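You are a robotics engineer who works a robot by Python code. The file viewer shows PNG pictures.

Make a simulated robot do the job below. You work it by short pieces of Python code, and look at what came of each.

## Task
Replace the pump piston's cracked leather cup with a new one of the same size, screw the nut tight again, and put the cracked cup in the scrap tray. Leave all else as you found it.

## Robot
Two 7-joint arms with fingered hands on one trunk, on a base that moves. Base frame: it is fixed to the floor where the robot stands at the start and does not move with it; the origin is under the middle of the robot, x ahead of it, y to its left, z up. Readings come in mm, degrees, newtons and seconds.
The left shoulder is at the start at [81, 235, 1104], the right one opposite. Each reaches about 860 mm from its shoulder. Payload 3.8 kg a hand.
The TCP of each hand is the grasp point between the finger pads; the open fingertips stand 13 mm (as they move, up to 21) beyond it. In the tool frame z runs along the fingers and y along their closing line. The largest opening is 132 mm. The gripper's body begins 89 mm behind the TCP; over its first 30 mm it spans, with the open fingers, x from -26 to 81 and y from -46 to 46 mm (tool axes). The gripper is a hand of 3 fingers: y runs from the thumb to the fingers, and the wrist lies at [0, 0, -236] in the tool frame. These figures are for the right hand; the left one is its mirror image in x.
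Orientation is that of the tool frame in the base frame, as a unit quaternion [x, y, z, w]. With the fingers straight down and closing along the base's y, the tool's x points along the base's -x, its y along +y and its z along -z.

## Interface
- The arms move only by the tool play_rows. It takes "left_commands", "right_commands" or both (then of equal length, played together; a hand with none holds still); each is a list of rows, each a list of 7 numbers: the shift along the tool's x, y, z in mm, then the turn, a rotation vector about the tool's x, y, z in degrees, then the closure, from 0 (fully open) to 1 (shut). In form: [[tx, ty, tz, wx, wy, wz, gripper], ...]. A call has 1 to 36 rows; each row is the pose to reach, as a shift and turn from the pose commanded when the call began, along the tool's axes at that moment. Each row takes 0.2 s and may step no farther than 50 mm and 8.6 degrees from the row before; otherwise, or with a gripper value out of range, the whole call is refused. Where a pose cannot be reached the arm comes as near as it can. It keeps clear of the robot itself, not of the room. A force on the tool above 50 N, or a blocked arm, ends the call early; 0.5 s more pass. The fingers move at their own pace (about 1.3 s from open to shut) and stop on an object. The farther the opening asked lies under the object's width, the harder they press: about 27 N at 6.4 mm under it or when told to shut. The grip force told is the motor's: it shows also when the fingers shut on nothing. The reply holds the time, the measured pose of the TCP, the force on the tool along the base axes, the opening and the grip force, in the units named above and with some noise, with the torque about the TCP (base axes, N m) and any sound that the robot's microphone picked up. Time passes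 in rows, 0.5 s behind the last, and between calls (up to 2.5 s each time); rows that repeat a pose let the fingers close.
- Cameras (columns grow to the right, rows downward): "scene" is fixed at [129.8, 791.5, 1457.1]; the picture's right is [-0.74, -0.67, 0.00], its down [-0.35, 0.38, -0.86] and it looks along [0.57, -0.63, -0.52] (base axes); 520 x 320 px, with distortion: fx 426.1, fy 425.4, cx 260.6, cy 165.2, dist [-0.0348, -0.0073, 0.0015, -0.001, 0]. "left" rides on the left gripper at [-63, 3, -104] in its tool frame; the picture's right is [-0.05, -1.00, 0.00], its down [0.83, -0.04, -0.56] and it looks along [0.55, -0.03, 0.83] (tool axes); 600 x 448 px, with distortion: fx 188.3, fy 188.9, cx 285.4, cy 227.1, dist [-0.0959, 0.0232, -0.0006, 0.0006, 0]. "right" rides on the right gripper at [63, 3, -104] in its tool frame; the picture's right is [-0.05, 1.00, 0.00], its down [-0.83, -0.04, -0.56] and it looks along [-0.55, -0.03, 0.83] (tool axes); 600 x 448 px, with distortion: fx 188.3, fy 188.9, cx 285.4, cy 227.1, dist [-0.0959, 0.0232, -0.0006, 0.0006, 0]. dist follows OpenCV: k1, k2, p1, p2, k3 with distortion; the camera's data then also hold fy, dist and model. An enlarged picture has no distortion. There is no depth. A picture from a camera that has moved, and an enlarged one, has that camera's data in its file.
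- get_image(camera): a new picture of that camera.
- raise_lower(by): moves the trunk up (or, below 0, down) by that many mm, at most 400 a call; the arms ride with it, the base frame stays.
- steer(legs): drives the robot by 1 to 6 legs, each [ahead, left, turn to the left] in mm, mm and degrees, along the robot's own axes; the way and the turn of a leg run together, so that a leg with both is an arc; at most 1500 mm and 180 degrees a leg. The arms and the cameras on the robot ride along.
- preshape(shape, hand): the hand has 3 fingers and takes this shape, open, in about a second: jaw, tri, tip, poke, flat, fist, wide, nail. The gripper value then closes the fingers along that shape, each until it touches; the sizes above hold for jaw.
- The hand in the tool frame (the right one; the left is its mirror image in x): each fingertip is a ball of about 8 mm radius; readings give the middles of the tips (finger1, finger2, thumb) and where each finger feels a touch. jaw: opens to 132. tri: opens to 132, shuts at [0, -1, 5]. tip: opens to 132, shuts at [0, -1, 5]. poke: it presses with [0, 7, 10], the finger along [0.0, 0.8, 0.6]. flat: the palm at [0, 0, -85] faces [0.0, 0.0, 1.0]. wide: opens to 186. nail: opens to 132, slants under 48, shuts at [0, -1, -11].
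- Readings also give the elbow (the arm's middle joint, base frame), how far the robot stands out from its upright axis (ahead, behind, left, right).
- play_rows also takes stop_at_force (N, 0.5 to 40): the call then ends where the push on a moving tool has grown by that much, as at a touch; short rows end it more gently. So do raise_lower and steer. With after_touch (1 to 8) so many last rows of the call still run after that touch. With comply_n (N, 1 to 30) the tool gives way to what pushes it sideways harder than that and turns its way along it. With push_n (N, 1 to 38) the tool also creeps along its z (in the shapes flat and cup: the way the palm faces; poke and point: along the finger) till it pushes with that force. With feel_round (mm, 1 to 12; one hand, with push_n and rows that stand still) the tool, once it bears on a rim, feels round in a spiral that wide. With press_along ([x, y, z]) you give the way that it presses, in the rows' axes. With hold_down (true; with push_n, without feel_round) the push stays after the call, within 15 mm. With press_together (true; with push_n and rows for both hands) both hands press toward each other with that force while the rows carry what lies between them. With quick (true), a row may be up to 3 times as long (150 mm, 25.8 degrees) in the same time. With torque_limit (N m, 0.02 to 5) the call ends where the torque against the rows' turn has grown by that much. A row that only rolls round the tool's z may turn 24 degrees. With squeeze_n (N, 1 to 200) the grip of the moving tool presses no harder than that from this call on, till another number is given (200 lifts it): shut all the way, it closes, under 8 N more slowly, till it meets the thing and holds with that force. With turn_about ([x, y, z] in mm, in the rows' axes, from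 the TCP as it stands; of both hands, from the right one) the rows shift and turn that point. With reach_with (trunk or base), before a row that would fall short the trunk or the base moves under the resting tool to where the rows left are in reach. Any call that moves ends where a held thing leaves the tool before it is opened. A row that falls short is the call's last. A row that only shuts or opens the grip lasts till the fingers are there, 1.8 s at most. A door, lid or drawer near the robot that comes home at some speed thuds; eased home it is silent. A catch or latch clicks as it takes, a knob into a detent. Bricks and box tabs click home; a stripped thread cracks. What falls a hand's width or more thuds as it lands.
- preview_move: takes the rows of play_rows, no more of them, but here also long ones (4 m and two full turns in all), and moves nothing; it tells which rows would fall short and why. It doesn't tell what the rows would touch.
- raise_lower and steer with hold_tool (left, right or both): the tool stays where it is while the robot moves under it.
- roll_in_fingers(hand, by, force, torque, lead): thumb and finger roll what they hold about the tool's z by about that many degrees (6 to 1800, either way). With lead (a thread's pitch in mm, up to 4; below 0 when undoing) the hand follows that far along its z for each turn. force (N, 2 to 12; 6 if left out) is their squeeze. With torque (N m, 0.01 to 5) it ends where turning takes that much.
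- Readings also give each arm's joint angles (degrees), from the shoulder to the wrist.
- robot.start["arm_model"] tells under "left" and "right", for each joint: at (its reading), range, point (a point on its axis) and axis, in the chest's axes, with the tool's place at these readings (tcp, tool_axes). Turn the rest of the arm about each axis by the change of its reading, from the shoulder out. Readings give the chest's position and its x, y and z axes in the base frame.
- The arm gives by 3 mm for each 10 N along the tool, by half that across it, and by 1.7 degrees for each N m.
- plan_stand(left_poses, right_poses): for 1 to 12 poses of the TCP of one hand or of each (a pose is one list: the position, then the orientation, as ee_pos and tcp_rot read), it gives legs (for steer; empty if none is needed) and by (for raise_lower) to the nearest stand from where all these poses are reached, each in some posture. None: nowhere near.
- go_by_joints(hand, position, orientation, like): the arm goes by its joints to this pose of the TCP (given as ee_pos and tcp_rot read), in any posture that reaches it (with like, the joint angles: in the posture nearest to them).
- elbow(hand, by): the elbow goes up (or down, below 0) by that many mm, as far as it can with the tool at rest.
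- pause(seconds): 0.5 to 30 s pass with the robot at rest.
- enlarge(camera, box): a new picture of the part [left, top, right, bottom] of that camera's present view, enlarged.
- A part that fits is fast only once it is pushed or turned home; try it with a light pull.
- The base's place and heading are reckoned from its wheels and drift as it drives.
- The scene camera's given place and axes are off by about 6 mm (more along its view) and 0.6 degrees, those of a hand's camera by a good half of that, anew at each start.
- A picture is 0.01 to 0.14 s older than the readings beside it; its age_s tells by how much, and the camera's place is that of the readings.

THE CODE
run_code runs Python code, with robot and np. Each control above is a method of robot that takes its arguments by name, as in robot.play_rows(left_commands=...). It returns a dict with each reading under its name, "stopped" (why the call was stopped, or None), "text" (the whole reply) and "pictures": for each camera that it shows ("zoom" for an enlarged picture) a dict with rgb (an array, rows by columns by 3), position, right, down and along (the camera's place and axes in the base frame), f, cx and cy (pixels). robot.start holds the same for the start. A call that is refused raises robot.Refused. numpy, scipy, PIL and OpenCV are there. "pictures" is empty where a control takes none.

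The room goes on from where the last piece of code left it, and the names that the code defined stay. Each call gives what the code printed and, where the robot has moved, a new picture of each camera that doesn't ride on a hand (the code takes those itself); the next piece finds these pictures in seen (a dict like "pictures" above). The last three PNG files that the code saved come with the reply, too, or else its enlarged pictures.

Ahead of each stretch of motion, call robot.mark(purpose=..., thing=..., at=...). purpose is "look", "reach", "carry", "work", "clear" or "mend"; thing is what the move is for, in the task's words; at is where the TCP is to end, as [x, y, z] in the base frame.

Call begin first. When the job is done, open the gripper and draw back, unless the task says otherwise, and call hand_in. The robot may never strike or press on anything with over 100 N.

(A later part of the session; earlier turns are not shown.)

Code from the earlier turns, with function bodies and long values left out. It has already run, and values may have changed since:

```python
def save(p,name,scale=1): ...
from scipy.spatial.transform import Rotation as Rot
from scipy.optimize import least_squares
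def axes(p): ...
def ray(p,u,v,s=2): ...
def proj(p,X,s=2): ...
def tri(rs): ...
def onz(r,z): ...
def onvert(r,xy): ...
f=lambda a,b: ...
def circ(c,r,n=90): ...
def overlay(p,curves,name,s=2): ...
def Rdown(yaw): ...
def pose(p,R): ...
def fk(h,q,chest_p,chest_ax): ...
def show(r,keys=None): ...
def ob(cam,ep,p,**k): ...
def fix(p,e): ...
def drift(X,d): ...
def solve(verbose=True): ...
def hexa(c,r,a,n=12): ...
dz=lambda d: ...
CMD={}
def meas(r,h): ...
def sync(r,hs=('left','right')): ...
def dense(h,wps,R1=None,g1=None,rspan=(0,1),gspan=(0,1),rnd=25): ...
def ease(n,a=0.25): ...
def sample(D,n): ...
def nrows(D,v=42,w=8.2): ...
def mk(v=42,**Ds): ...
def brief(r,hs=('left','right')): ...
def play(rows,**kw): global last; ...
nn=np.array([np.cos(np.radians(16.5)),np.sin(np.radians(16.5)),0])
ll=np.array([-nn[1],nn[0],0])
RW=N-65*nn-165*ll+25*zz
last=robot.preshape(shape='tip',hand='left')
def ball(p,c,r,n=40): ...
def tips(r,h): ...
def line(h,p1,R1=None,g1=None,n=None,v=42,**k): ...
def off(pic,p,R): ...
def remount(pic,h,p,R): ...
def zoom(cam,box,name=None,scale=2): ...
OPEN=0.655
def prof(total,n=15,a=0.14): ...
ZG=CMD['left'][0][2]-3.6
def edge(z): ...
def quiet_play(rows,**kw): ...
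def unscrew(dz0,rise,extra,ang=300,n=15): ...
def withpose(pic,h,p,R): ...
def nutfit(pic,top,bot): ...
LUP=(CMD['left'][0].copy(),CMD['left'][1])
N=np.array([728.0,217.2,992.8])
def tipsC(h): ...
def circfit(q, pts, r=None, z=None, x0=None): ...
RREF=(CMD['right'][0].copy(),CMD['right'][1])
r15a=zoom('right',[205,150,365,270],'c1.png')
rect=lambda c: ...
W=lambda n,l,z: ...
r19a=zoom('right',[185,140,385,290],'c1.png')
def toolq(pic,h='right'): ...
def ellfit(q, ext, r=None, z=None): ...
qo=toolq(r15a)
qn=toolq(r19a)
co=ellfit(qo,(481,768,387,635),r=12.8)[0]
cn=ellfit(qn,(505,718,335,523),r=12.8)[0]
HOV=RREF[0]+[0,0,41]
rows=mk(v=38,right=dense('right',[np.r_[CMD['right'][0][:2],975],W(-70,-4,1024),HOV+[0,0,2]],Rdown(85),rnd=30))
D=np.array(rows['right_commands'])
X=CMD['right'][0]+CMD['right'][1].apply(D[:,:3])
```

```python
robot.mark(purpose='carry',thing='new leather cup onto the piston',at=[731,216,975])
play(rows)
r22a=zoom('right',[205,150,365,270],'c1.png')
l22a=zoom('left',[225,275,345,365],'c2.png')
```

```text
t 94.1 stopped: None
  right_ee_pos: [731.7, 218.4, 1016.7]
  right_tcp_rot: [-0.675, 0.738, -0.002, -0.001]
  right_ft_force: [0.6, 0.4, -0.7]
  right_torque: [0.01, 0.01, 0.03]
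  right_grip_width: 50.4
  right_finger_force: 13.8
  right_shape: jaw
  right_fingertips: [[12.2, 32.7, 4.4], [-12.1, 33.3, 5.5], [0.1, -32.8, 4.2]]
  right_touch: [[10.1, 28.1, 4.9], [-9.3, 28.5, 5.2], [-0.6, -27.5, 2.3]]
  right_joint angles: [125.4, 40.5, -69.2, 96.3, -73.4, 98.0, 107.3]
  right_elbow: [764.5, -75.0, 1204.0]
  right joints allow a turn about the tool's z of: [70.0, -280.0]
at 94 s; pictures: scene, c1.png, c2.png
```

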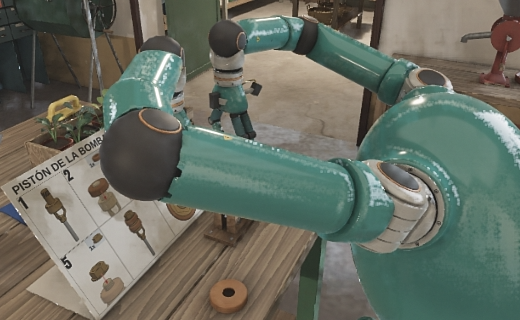

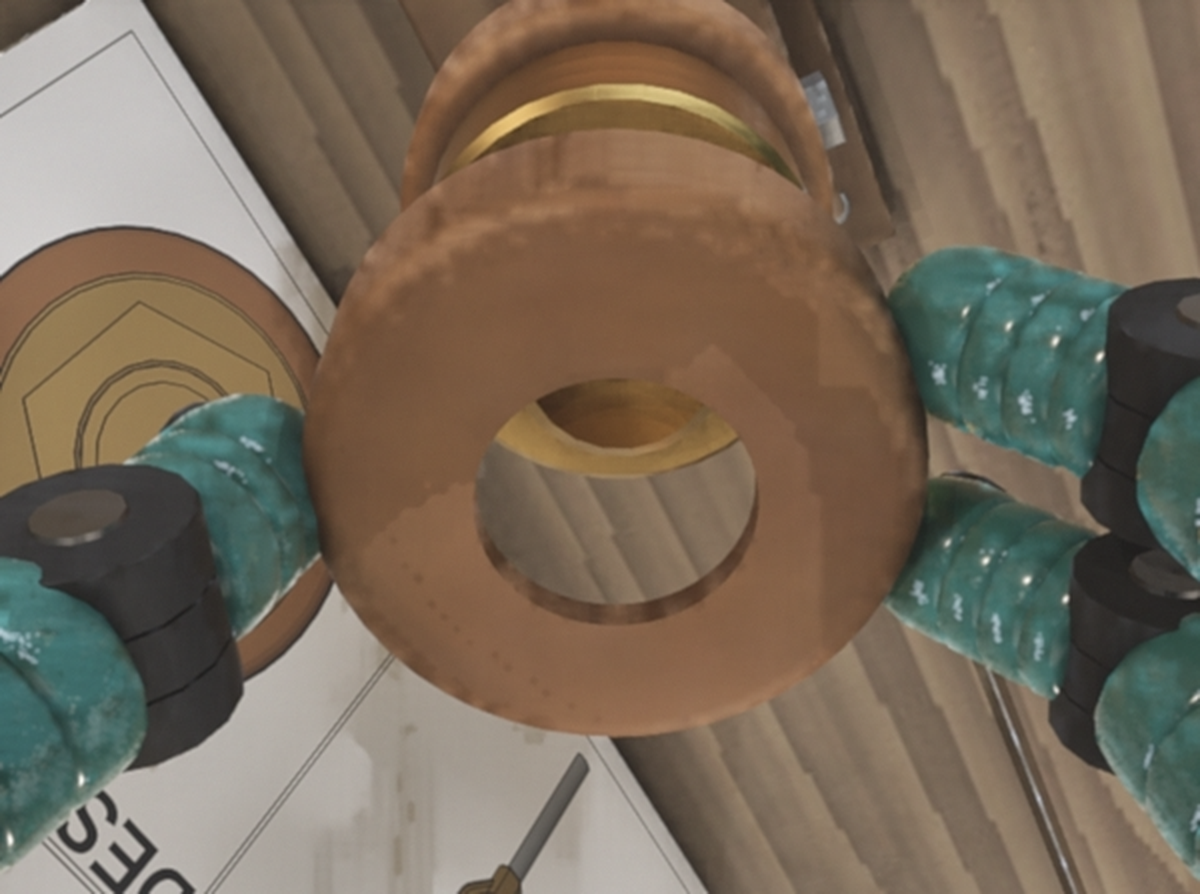

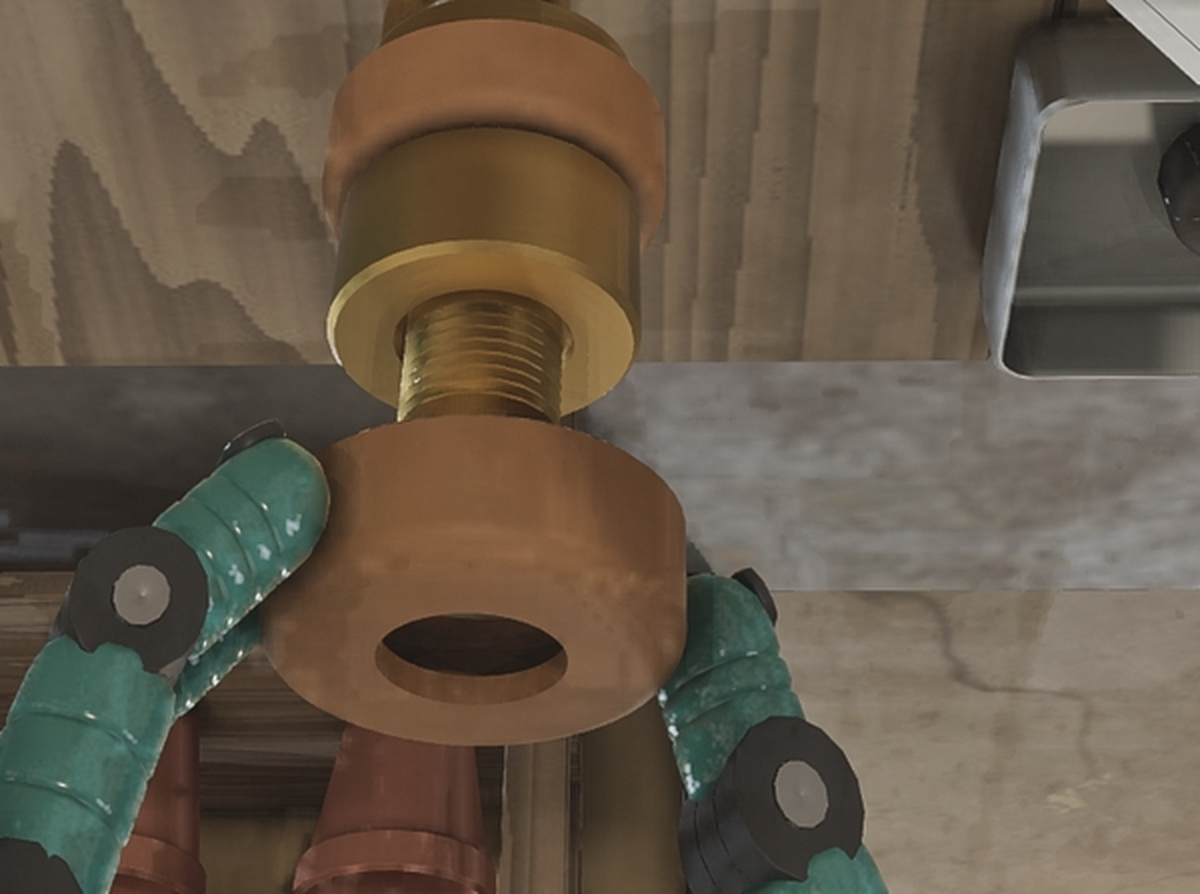

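```python
pb=CMD['right'][0].copy()
rows=[[0.4,0.6,3,0,0,0,1.0]]+[[0.8,1.2,d,0,0,0,1.0] for d in (8,13,18,22,25,28,32,36,39,41,42.5,44)]
play({'right_commands':rows},stop_at_force=5)
r23a=zoom('right',[205,150,365,270],'c1.png')
l23a=zoom('left',[225,275,345,365],'c2.png')
```

```text
t 96.4 stopped: stopped in row 9 (right hand): the force on the tool changed by as much as was asked; the commanded pose now lies on the row's line, as far along as the tool got
  right_ee_pos: [729.5, 217.9, 989.3]
  right_tcp_rot: [-0.675, 0.738, 0.0, 0.001]
  right_ft_force: [0.6, 0.8, -1.1]
  right_torque: [0.02, -0.02, -0.02]
  right_grip_width: 50.7
  right_finger_force: 14.7
  right_shape: jaw
  right_fingertips: [[12.2, 32.7, 4.4], [-12.1, 33.3, 5.5], [-0.1, -32.4, 2.8]]
  right_touch: [[9.8, 28.1, 5.5], [-8.3, 28.0, 5.1], [-1.0, -26.6, 2.7]]
  right_joint angles: [123.0, 40.5, -70.5, 98.9, -75.7, 95.6, 108.5]
  right_elbow: [769.6, -77.3, 1191.7]
  right joints allow a turn about the tool's z of: [90.0, -280.0]
  stopped in row 9 (right hand): the force on the tool changed by as much as was asked; the commanded pose now lies on the row's line, as far along as the tool got
at 96 s; pictures: scene, c1.png, c2.png
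```

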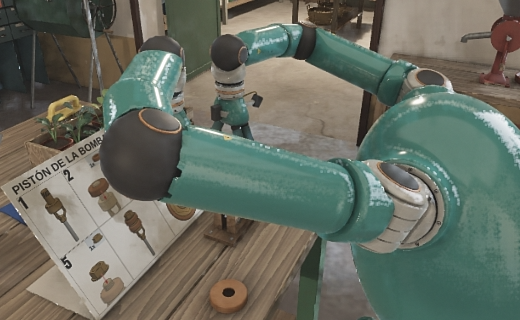

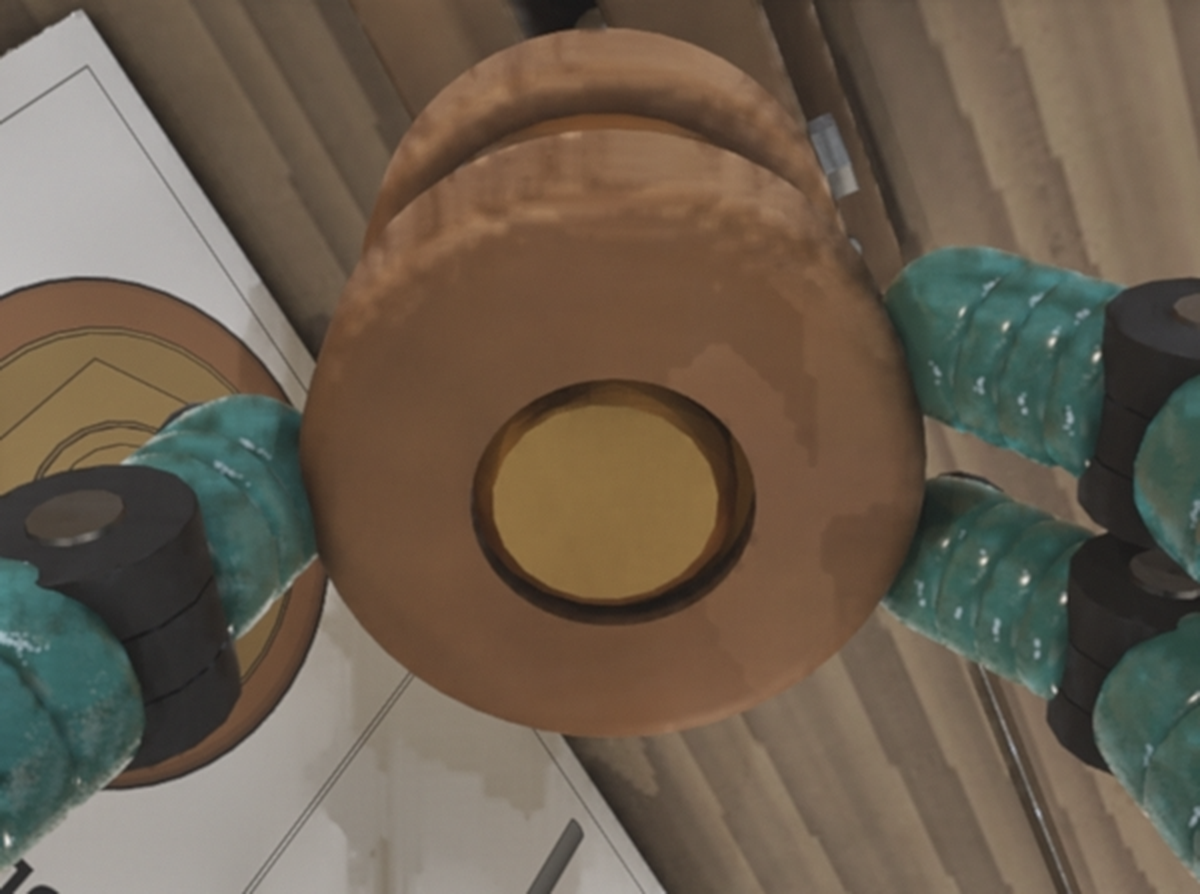

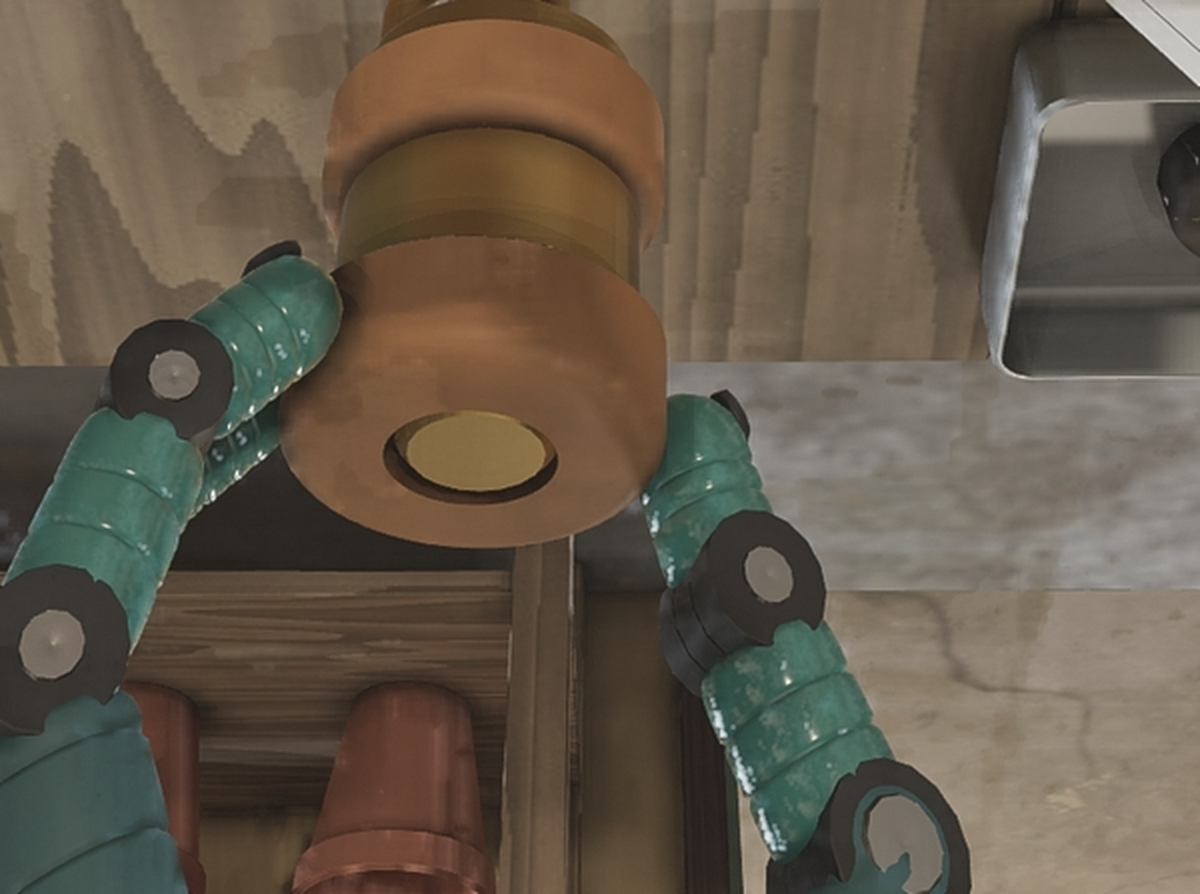

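```python
CMD['right']=(pb+Rdown(85).apply([0.8,1.2,27.6]),Rdown(85))
rows=[[-0.5,-0.7,0,0,0,0,1.0]]+[[-0.5,-0.7,d,0,0,0,1.0] for d in (1.5,3.5,6,9,11.5,13,14.5,16)]
play({'right_commands':rows},stop_at_force=6)
r24a=zoom('right',[205,150,365,270],'c1.png')
l24a=zoom('left',[225,275,345,365],'c2.png')
```

```text
t 98.5 stopped: None
  right_ee_pos: [729.0, 216.5, 975.4]
  right_tcp_rot: [-0.675, 0.738, 0.0, 0.001]
  right_ft_force: [0.0, 0.8, 2.4]
  right_torque: [0.0, 0.04, -0.01]
  right_grip_width: 50.7
  right_finger_force: 14.0
  right_shape: jaw
  right_fingertips: [[12.2, 32.7, 4.4], [-12.1, 33.3, 5.5], [-0.1, -32.4, 2.8]]
  right_touch: [[9.9, 28.0, 5.2], [-9.0, 28.1, 4.6], [-0.5, -27.3, 2.5]]
  right_joint angles: [121.6, 40.5, -71.2, 99.8, -77.0, 94.4, 108.8]
  right_elbow: [771.6, -76.6, 1184.5]
  right joints allow a turn about the tool's z of: [100.0, -280.0]
at 99 s; pictures: scene, c1.png, c2.png
```

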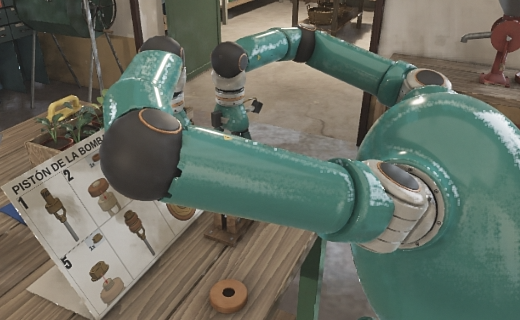

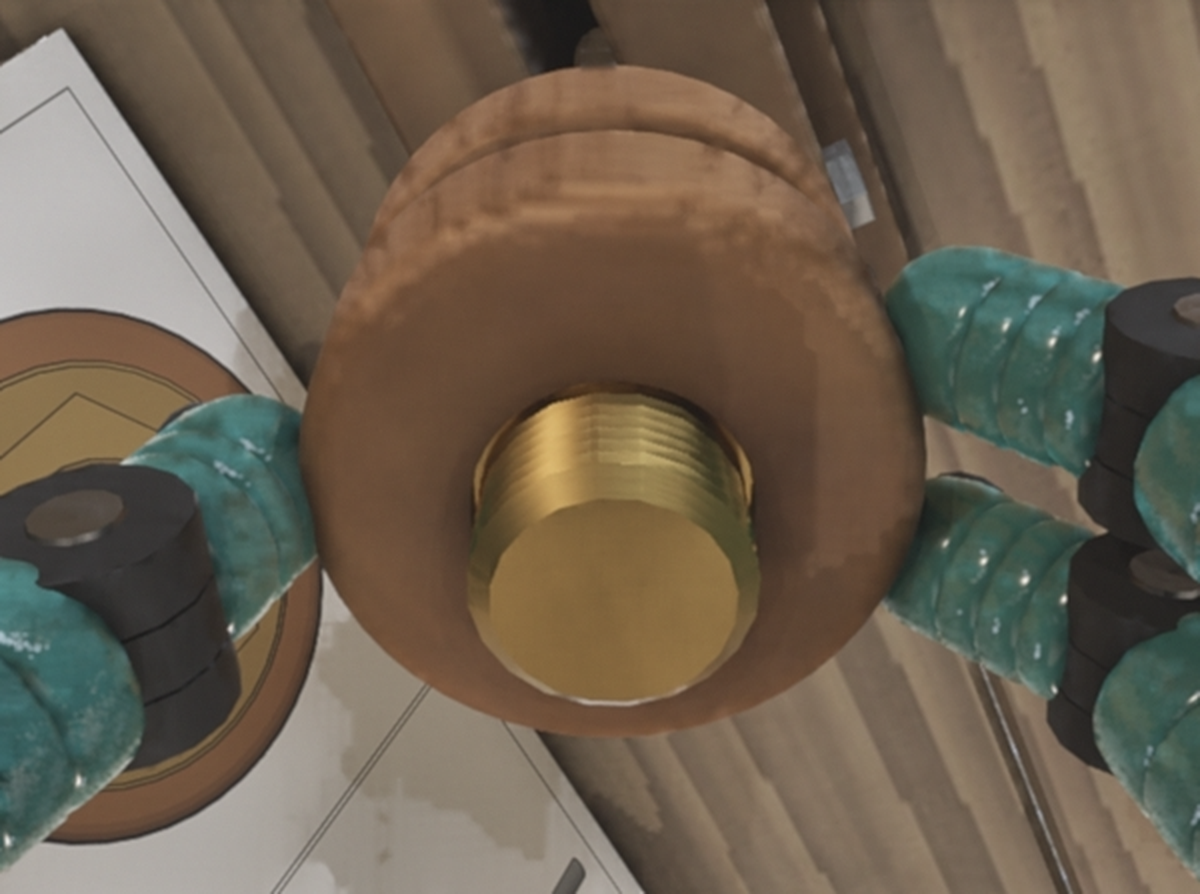

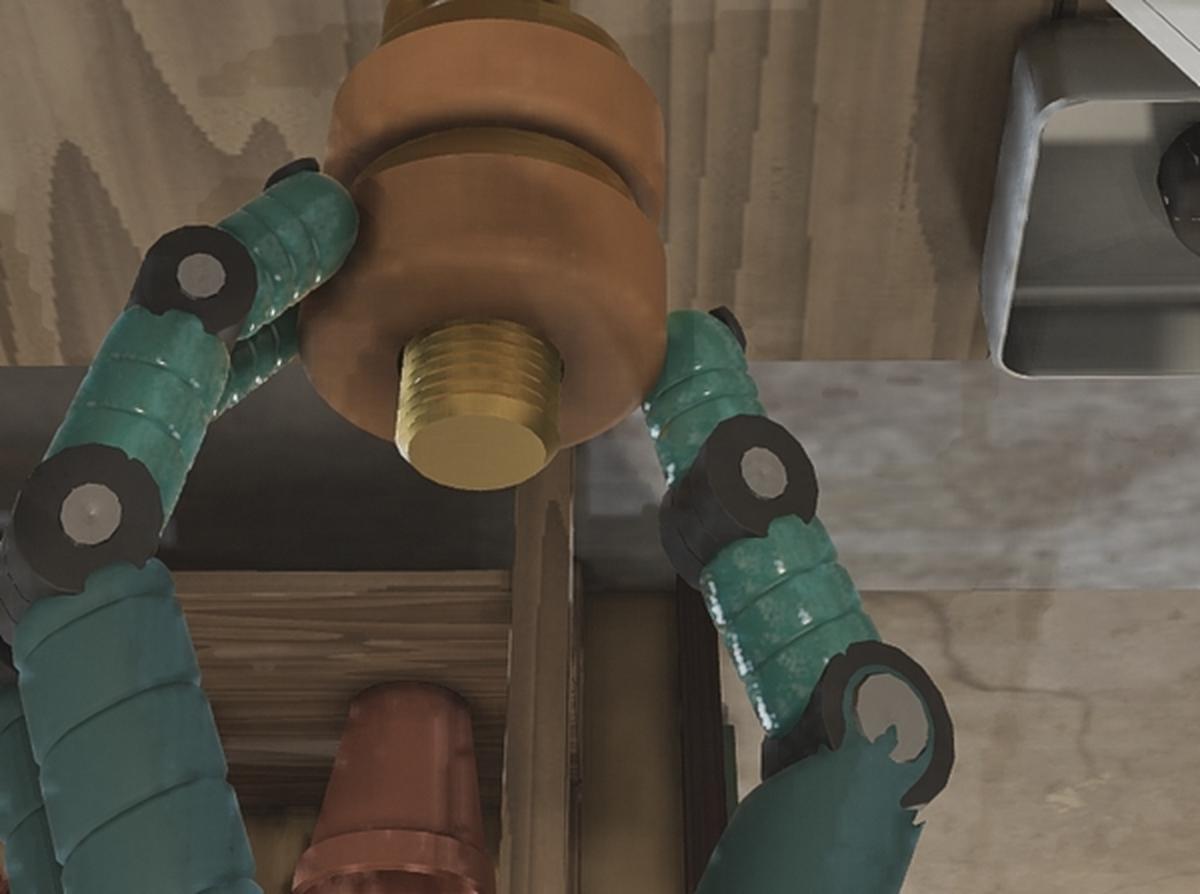

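```python
robot.mark(purpose='clear',thing='new leather cup',at=RW.round(1).tolist())
play({'right_commands':[[0,0,-0.7,0,0,0,0.42]]})
rows=mk(v=32,left=dense('left',[LUP[0]],Rdown(182)),right=dense('right',[RW],Rdown(85),0.3))
print(robot.preview_move(**rows)['text'])
robot.mark(purpose='carry',thing='nut back onto the stud',at=[728,217,999])
play(rows)
r25a=zoom('right',[240,285,340,360],'c1.png')
l25a=zoom('left',[205,150,365,270],'c2.png')
```

```text
t 99.9 stopped: None
  right_ee_pos: [729.6, 215.8, 974.0]
  right_tcp_rot: [-0.675, 0.738, 0.0, 0.001]
  right_ft_force: [0.2, 0.2, 0.8]
  right_torque: [-0.02, 0.0, 0.03]
  right_grip_width: 74.3
  right_finger_force: 0.2
  right_shape: jaw
  right_fingertips: [[12.3, 44.3, 5.0], [-11.8, 45.9, 5.3], [0.4, -47.0, 3.3]]
  right_joint angles: [121.5, 40.5, -71.3, 99.9, -77.1, 94.4, 108.8]
  right_elbow: [773.2, -78.6, 1183.3]
  right joints allow a turn about the tool's z of: [100.0, -280.0]
every row is in reach
left fingertips at the last pose, as now bent (base frame): [[718.0, 195.0, 1012.0], [742.0, 195.0, 1012.0], [729.0, 240.0, 1013.0]]
right fingertips at the last pose, as now bent (base frame): [[665.0, 32.0, 1013.0], [667.0, 56.0, 1013.0], [758.0, 36.0, 1014.0]]
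t 102.9 stopped: None
  left_ee_pos: [729.5, 215.8, 1018.2]
  left_tcp_rot: [1.0, 0.016, -0.002, -0.002]
  left_ft_force: [-0.4, -0.3, -0.5]
  left_torque: [0.03, 0.0, -0.01]
  left_grip_width: 28.3
  left_finger_force: 27.0
  left_shape: tip
  left_fingertips: [[-12.1, 22.3, 4.8], [12.3, 22.0, 5.5], [0.1, -23.2, 3.9]]
  left_touch: [[-9.4, 17.3, 6.3], [7.9, 19.7, 8.2], [-0.1, -18.0, 5.7]]
  left_joint angles: [145.2, 47.5, -97.0, 100.4, -57.3, 79.4, 151.4]
  left_elbow: [560.7, 456.9, 1295.6]
  right_ee_pos: [713.0, 40.3, 1017.7]
  right_tcp_rot: [-0.675, 0.738, 0.0, 0.001]
  right_ft_force: [0.0, 0.1, 0.0]
  right_torque: [0.02, -0.03, -0.04]
  right_grip_width: 92.0
  right_finger_force: 0.1
  right_shape: jaw
  right_fingertips: [[11.3, 53.2, 6.1], [-11.9, 52.9, 5.4], [-0.2, -55.0, 5.2]]
  right_joint angles: [118.8, 72.3, -62.7, 126.3, -65.4, 97.4, 105.8]
  right_elbow: [741.4, -255.4, 1204.5]
  left joints allow a turn about the tool's z of: [330.0, -40.0]
  right joints allow a turn about the tool's z of: [70.0, -280.0]
at 103 s; pictures: scene, c1.png, c2.png
```

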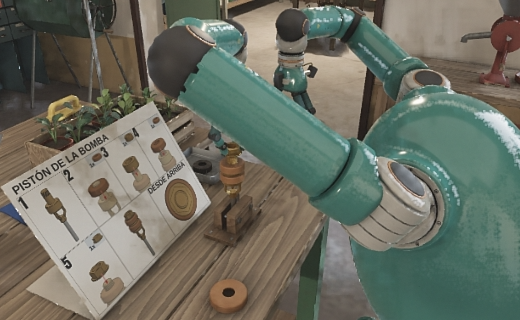

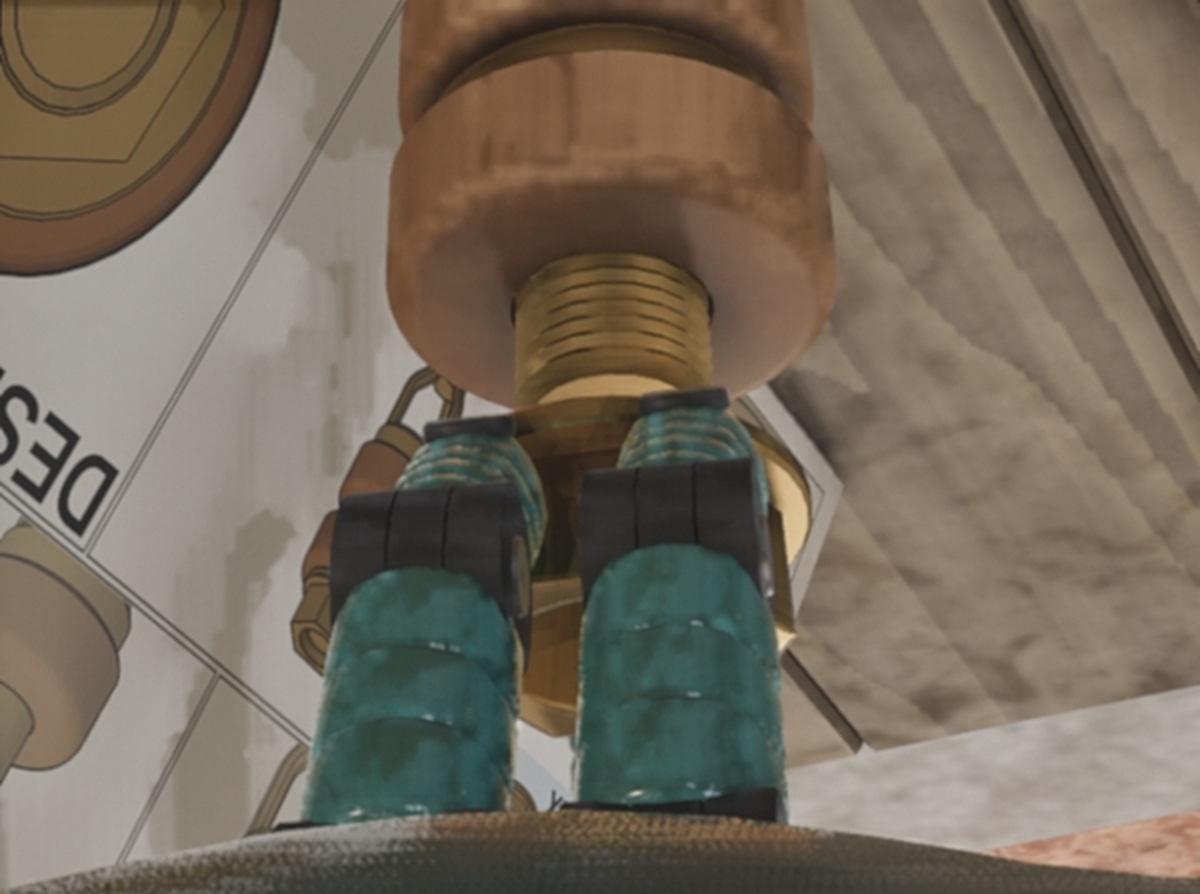

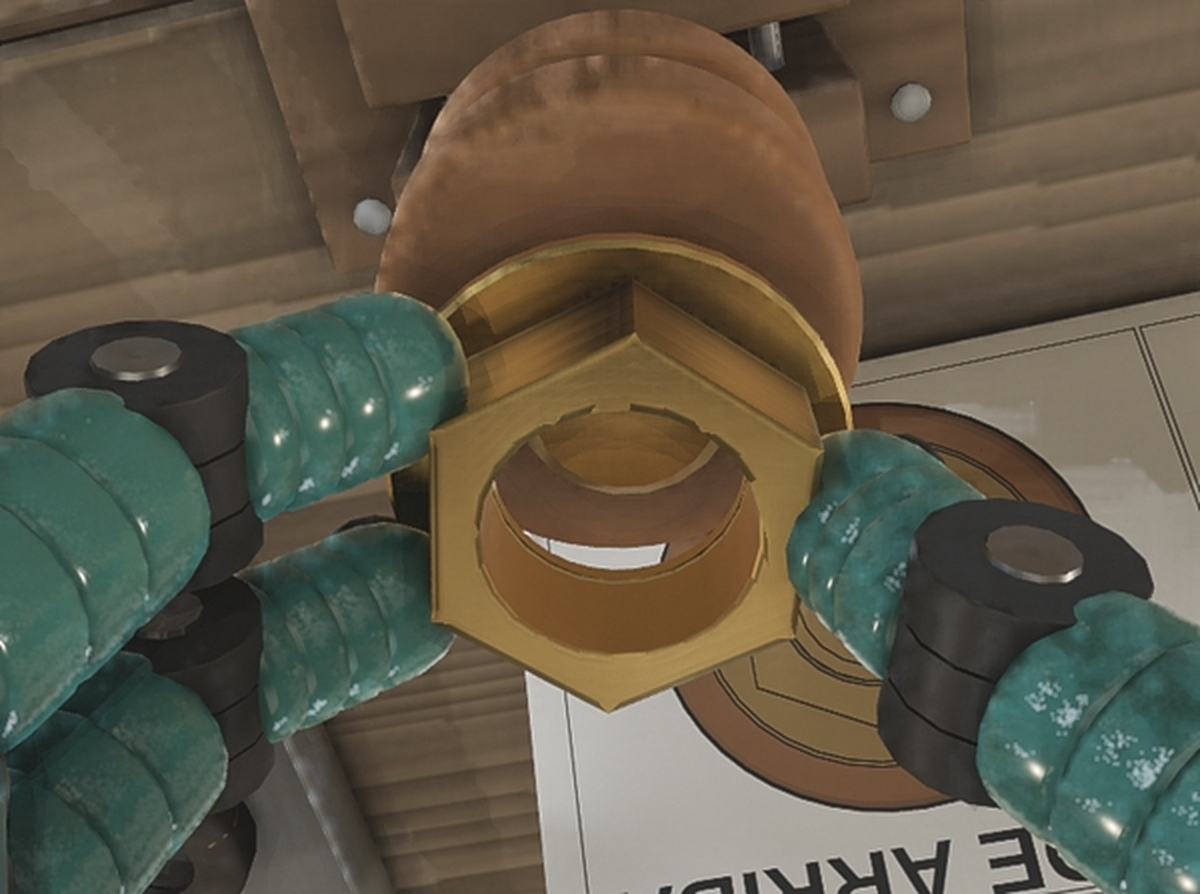

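```python
print(nutfit(l25a,{0:(635,335),1:(822,451),2:(793,637),3:(609,713),4:(433,622),5:(430,431)},{0:(634,281)}))
pb=CMD['left'][0].copy()
rows=[[-0.3,0,2,0,0,0,1.0]]+[[-0.5,0,d,0,0,0,1.0] for d in (5,8,10.5,13,15,17,18.3,19.3)]
play({'left_commands':rows},stop_at_force=4)
r26a=zoom('right',[240,285,340,360],'c1.png')
l26a=zoom('left',[205,150,365,270],'c2.png'); print(CMD['left'][0]-[0,0,ZG])
```

```text
(array([-0.2,  1.1,  1.4,  0.5,  1.7, -0.1]), array([-0.1, -0.6,  0.9,  0.1,  1. ,  0.7, -0.7, -0.6, -0. , -1.1,  0.3,
        0.5, -1.5,  0.9]))
t 105.3 stopped: stopped in row 9 (left hand): the force on the tool changed by as much as was asked; the commanded pose now lies on the row's line, as far along as the tool got
  left_ee_pos: [727.5, 216.6, 999.9]
  left_tcp_rot: [1.0, 0.015, -0.004, 0.0]
  left_ft_force: [0.2, -0.4, 0.4]
  left_torque: [-0.1, 0.11, 0.0]
  left_grip_width: 28.4
  left_finger_force: 27.0
  left_shape: tip
  left_fingertips: [[-12.1, 22.3, 4.8], [12.0, 22.5, 3.9], [0.1, -23.2, 3.9]]
  left_touch: [[-9.2, 18.2, 9.3], [7.7, 19.0, 8.3], [-0.3, -18.4, 5.4]]
  left_joint angles: [143.7, 47.5, -97.7, 101.9, -58.8, 77.4, 152.1]
  left_elbow: [561.5, 461.7, 1282.8]
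  left joints allow a turn about the tool's z of: [330.0, -40.0]
  stopped in row 9 (left hand): the force on the tool changed by as much as was asked; the commanded pose now lies on the row's line, as far along as the tool got
[727.5 216.6   7.3]
at 105 s; pictures: scene, c1.png, c2.png
```

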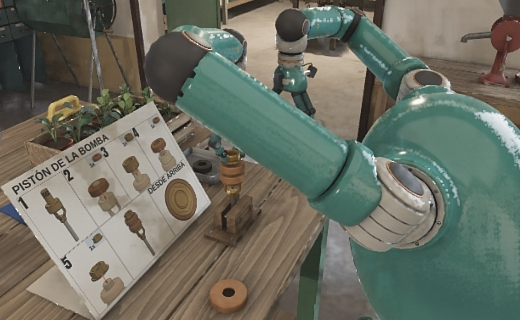

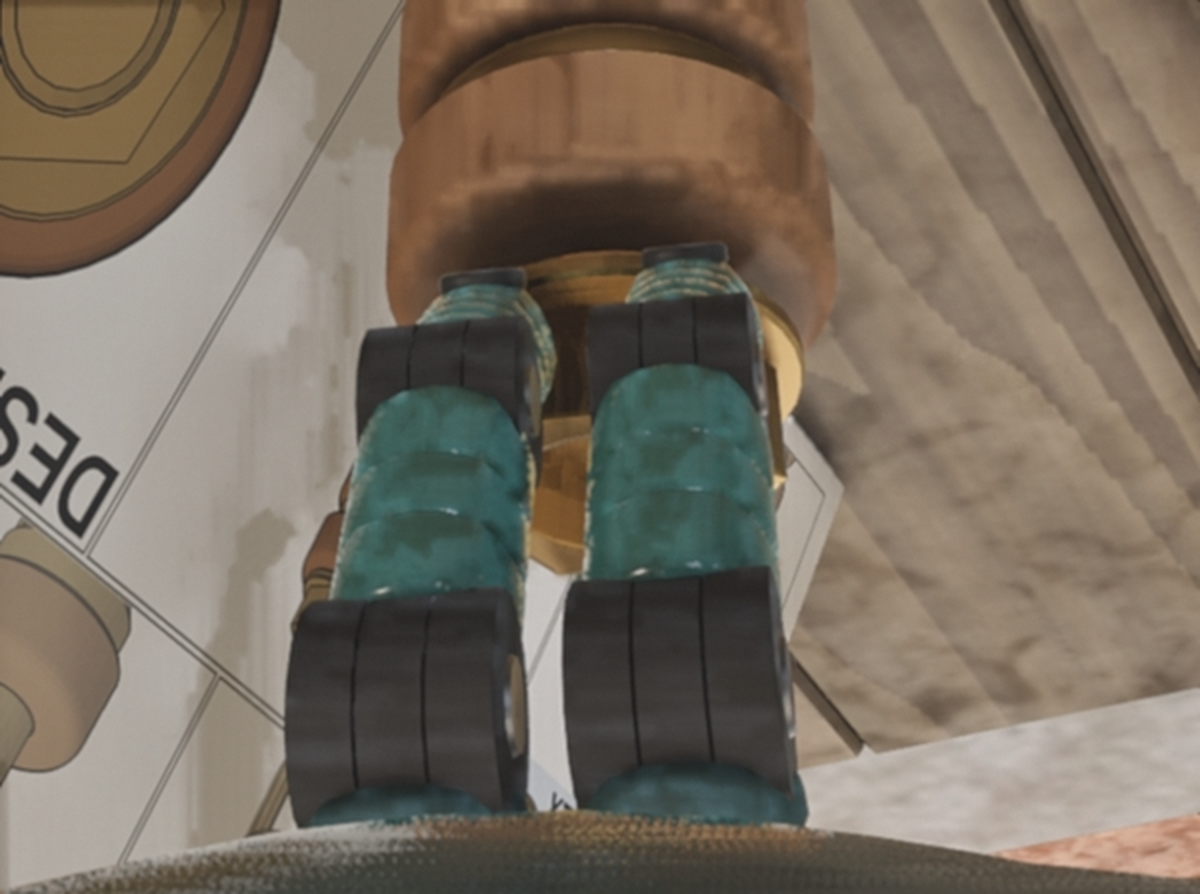

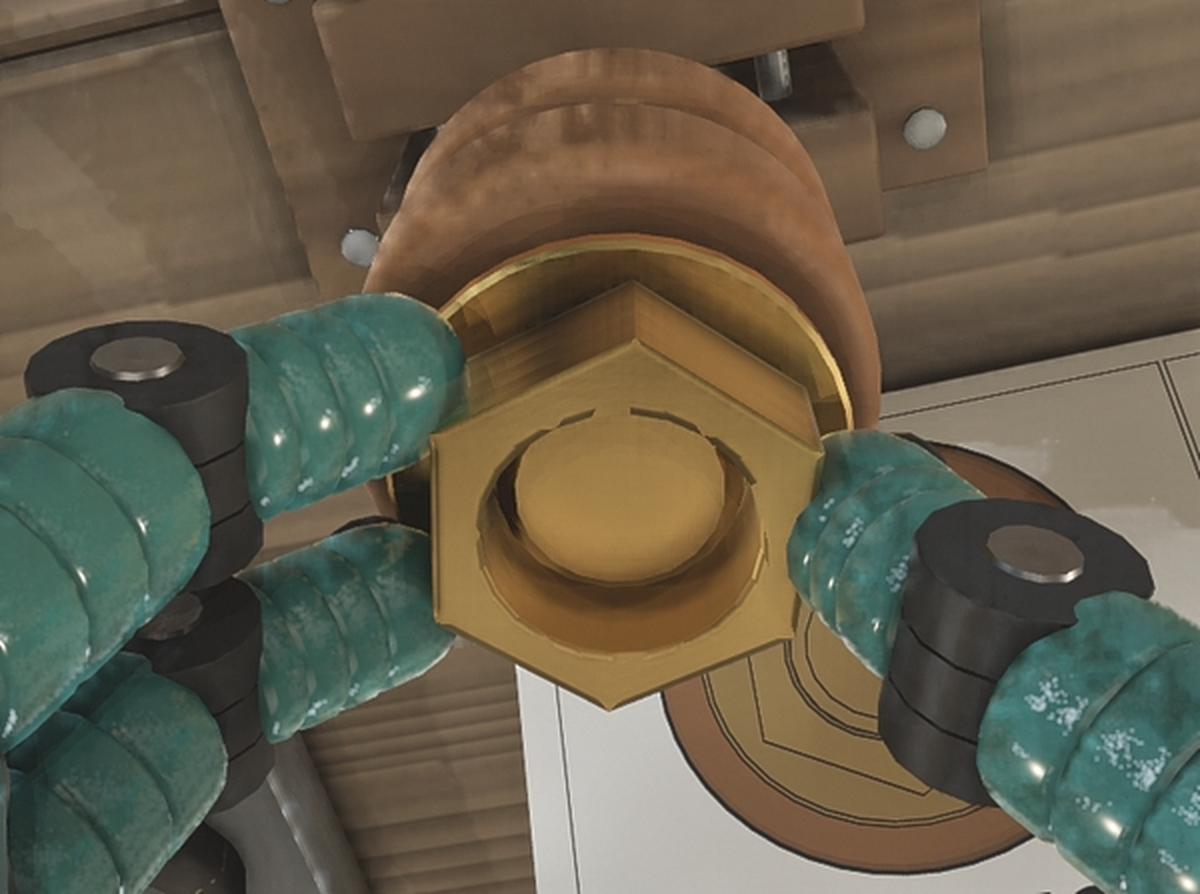

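```python
CMD['left']=(pb+Rdown(182).apply([-0.5,0,18.1]),Rdown(182))
robot.mark(purpose='work',thing='screw the nut tight',at=[728,217,993])
rows=[[0,0,0.7,0,0,0,1.0]]+[[0,0,0.7+2.0*a/360,0,0,a,1.0] for a in prof(300,17,0.2)]
play({'left_commands':np.round(rows,3).tolist()},torque_limit=0.45)
r27a=zoom('right',[240,285,340,360],'c1.png')
l27a=zoom('left',[205,150,365,270],'c2.png'); print(CMD['left'][0]-[0,0,ZG])
```

```text
t 109.3 stopped: None
  left_ee_pos: [727.9, 216.4, 999.0]
  left_tcp_rot: [0.858, 0.514, -0.002, 0.0]
  left_ft_force: [1.8, -1.8, 0.3]
  left_torque: [-0.07, -0.08, 0.03]
  left_grip_width: 28.3
  left_finger_force: 27.3
  left_shape: tip
  left_fingertips: [[-12.1, 22.3, 4.8], [12.0, 22.5, 3.9], [0.1, -23.2, 3.9]]
  left_touch: [[-9.1, 18.0, 9.2], [8.9, 19.0, 8.7], [-0.8, -18.6, 5.3]]
  left_joint angles: [118.3, 43.8, -64.1, 102.0, -77.1, 100.4, -138.2]
  left_elbow: [601.6, 481.8, 1173.7]
  left joints allow a turn about the tool's z of: [30.0, -340.0]
[727.8 217.4   3.9]
at 109 s; pictures: scene, c1.png, c2.png
```

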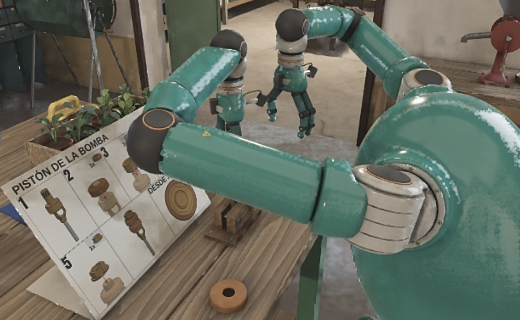

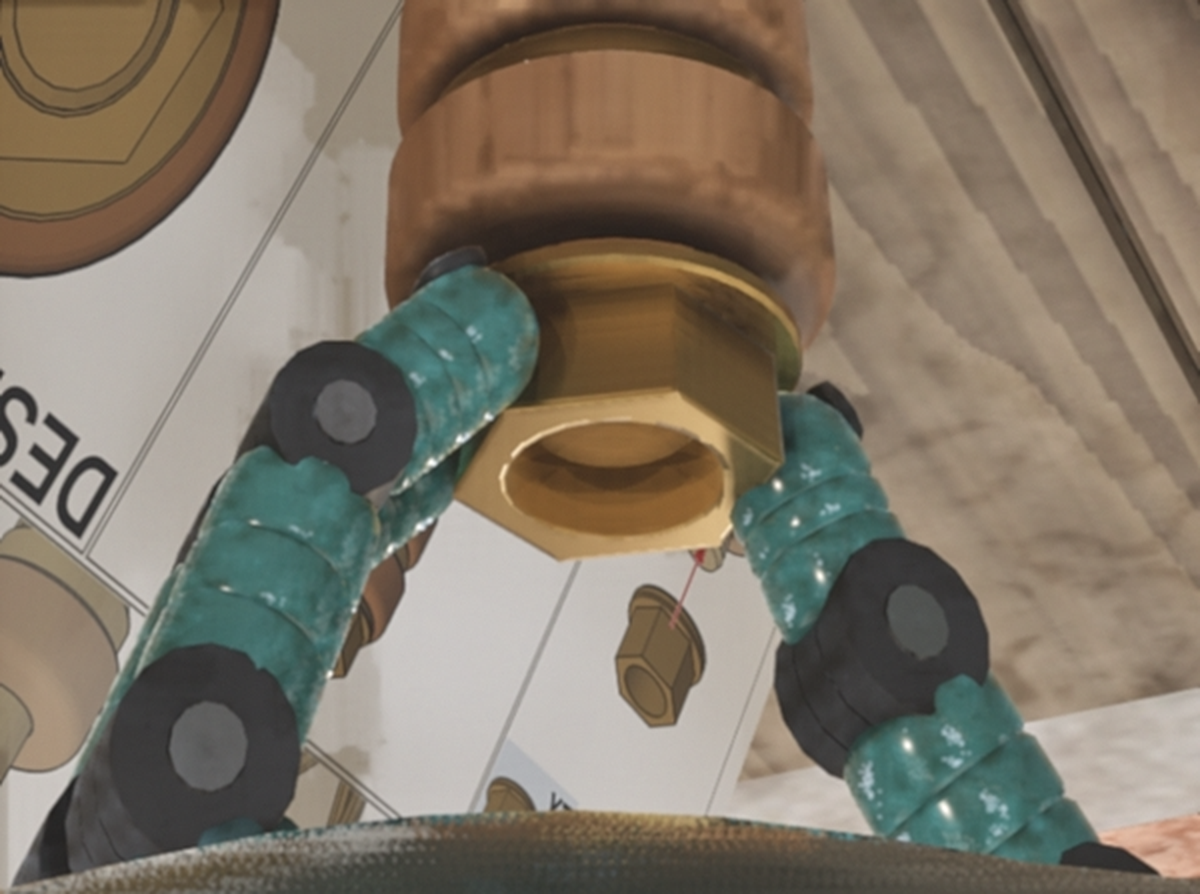

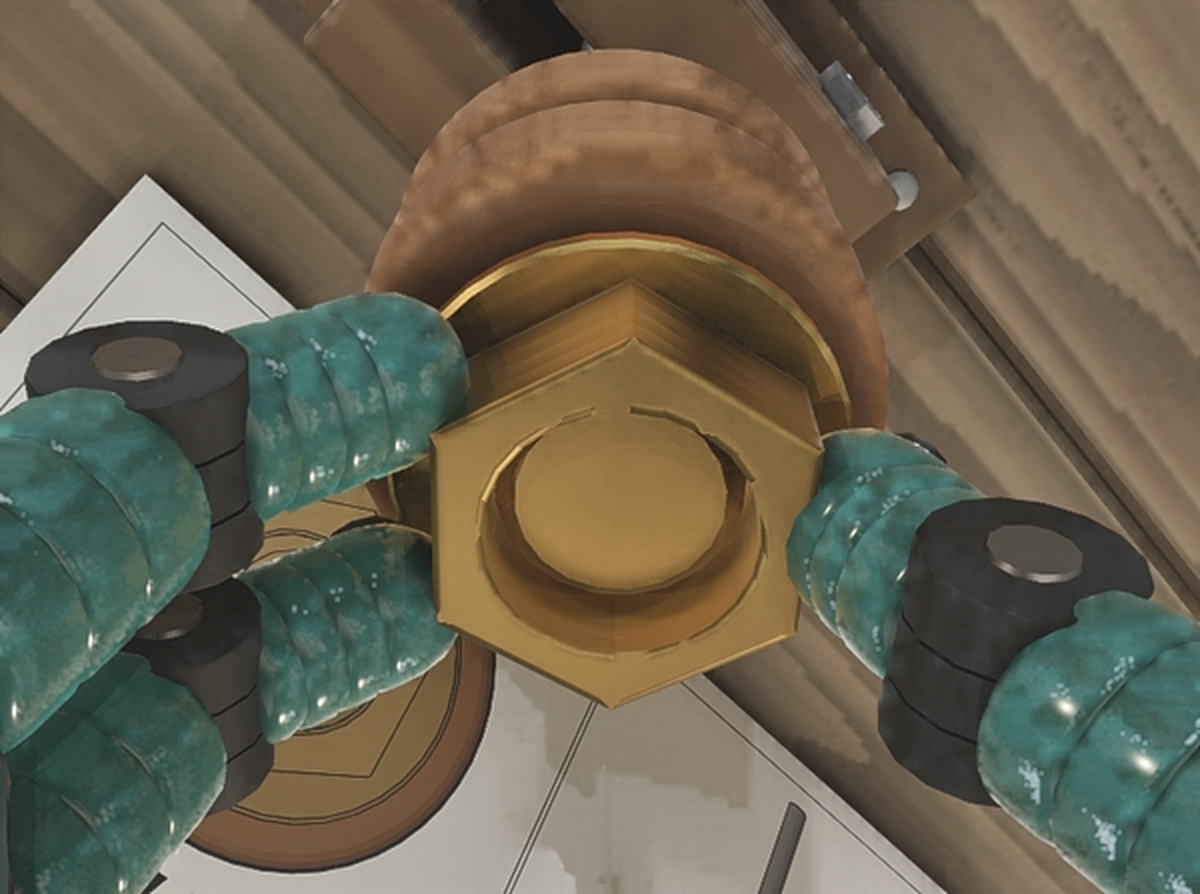

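```python
def regrip(ang=300,dz=0.0):
    rows=[[0,0,0,0,0,0,OPEN]]+[[0,0,dz*a/ang,0,0,-a,OPEN] for a in prof(ang,15,0.12)]+[[0,0,dz,0,0,-ang,1.0]]
    return {'left_commands':np.round(rows,3).tolist()}
def rundown(ang=300,n=15,a=0.12):
    return {'left_commands':np.round([[0,0,2.0*x/360,0,0,x,1.0] for x in prof(ang,n,a)],3).tolist()}
for i in range(2):
    quiet_play(regrip(300,-0.5 if i==0 else 0))
    keep=(CMD['left'][0].copy(),CMD['left'][1])
    r=quiet_play(rundown(300),torque_limit=0.35)
    z=zoom('right',[240,285,340,360],'c1.png' if i else 'c3.png')
    if r['stopped']: break
l28a=zoom('left',[205,150,365,270],'c2.png'); r28a=z; print(CMD['left'][0]-[0,0,ZG])
```

```text
t 115.1 None [729.6, 217.3, 999.3] F [0.3, -0.7, 0.2] T [-0.1, 0.0, -0.03] w 30.4 27.1 [[-9.3, 19.0, 8.6], [8.4, 18.6, 7.4], [0.0, -16.4, 4.5]] []
t 118.4 None [728.5, 217.0, 997.7] F [-0.9, 1.1, -0.4] T [-0.09, -0.21, 0.02] w 29.8 26.9 [[-8.8, 18.7, 8.3], [8.4, 18.3, 9.2], [0.3, -16.8, 3.4]] []
t 124.1 None [729.5, 216.9, 995.8] F [0.3, -0.7, 1.4] T [-0.13, -0.03, 0.02] w 30.4 26.9 [[-8.9, 17.4, 7.9], [9.0, 17.4, 8.6], [-0.1, -18.2, 3.9]] []
t 127.5 None [729.6, 216.9, 994.9] F [0.9, 0.0, -0.6] T [-0.09, -0.21, 0.05] w 30.1 26.7 [[-10.2, 19.8, 8.9], [8.8, 18.8, 9.7], [-0.5, -17.0, 4.8]] []
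[727.8 217.4   1.1]
at 127 s; pictures: scene, c3.png, c1.png, c2.png
```

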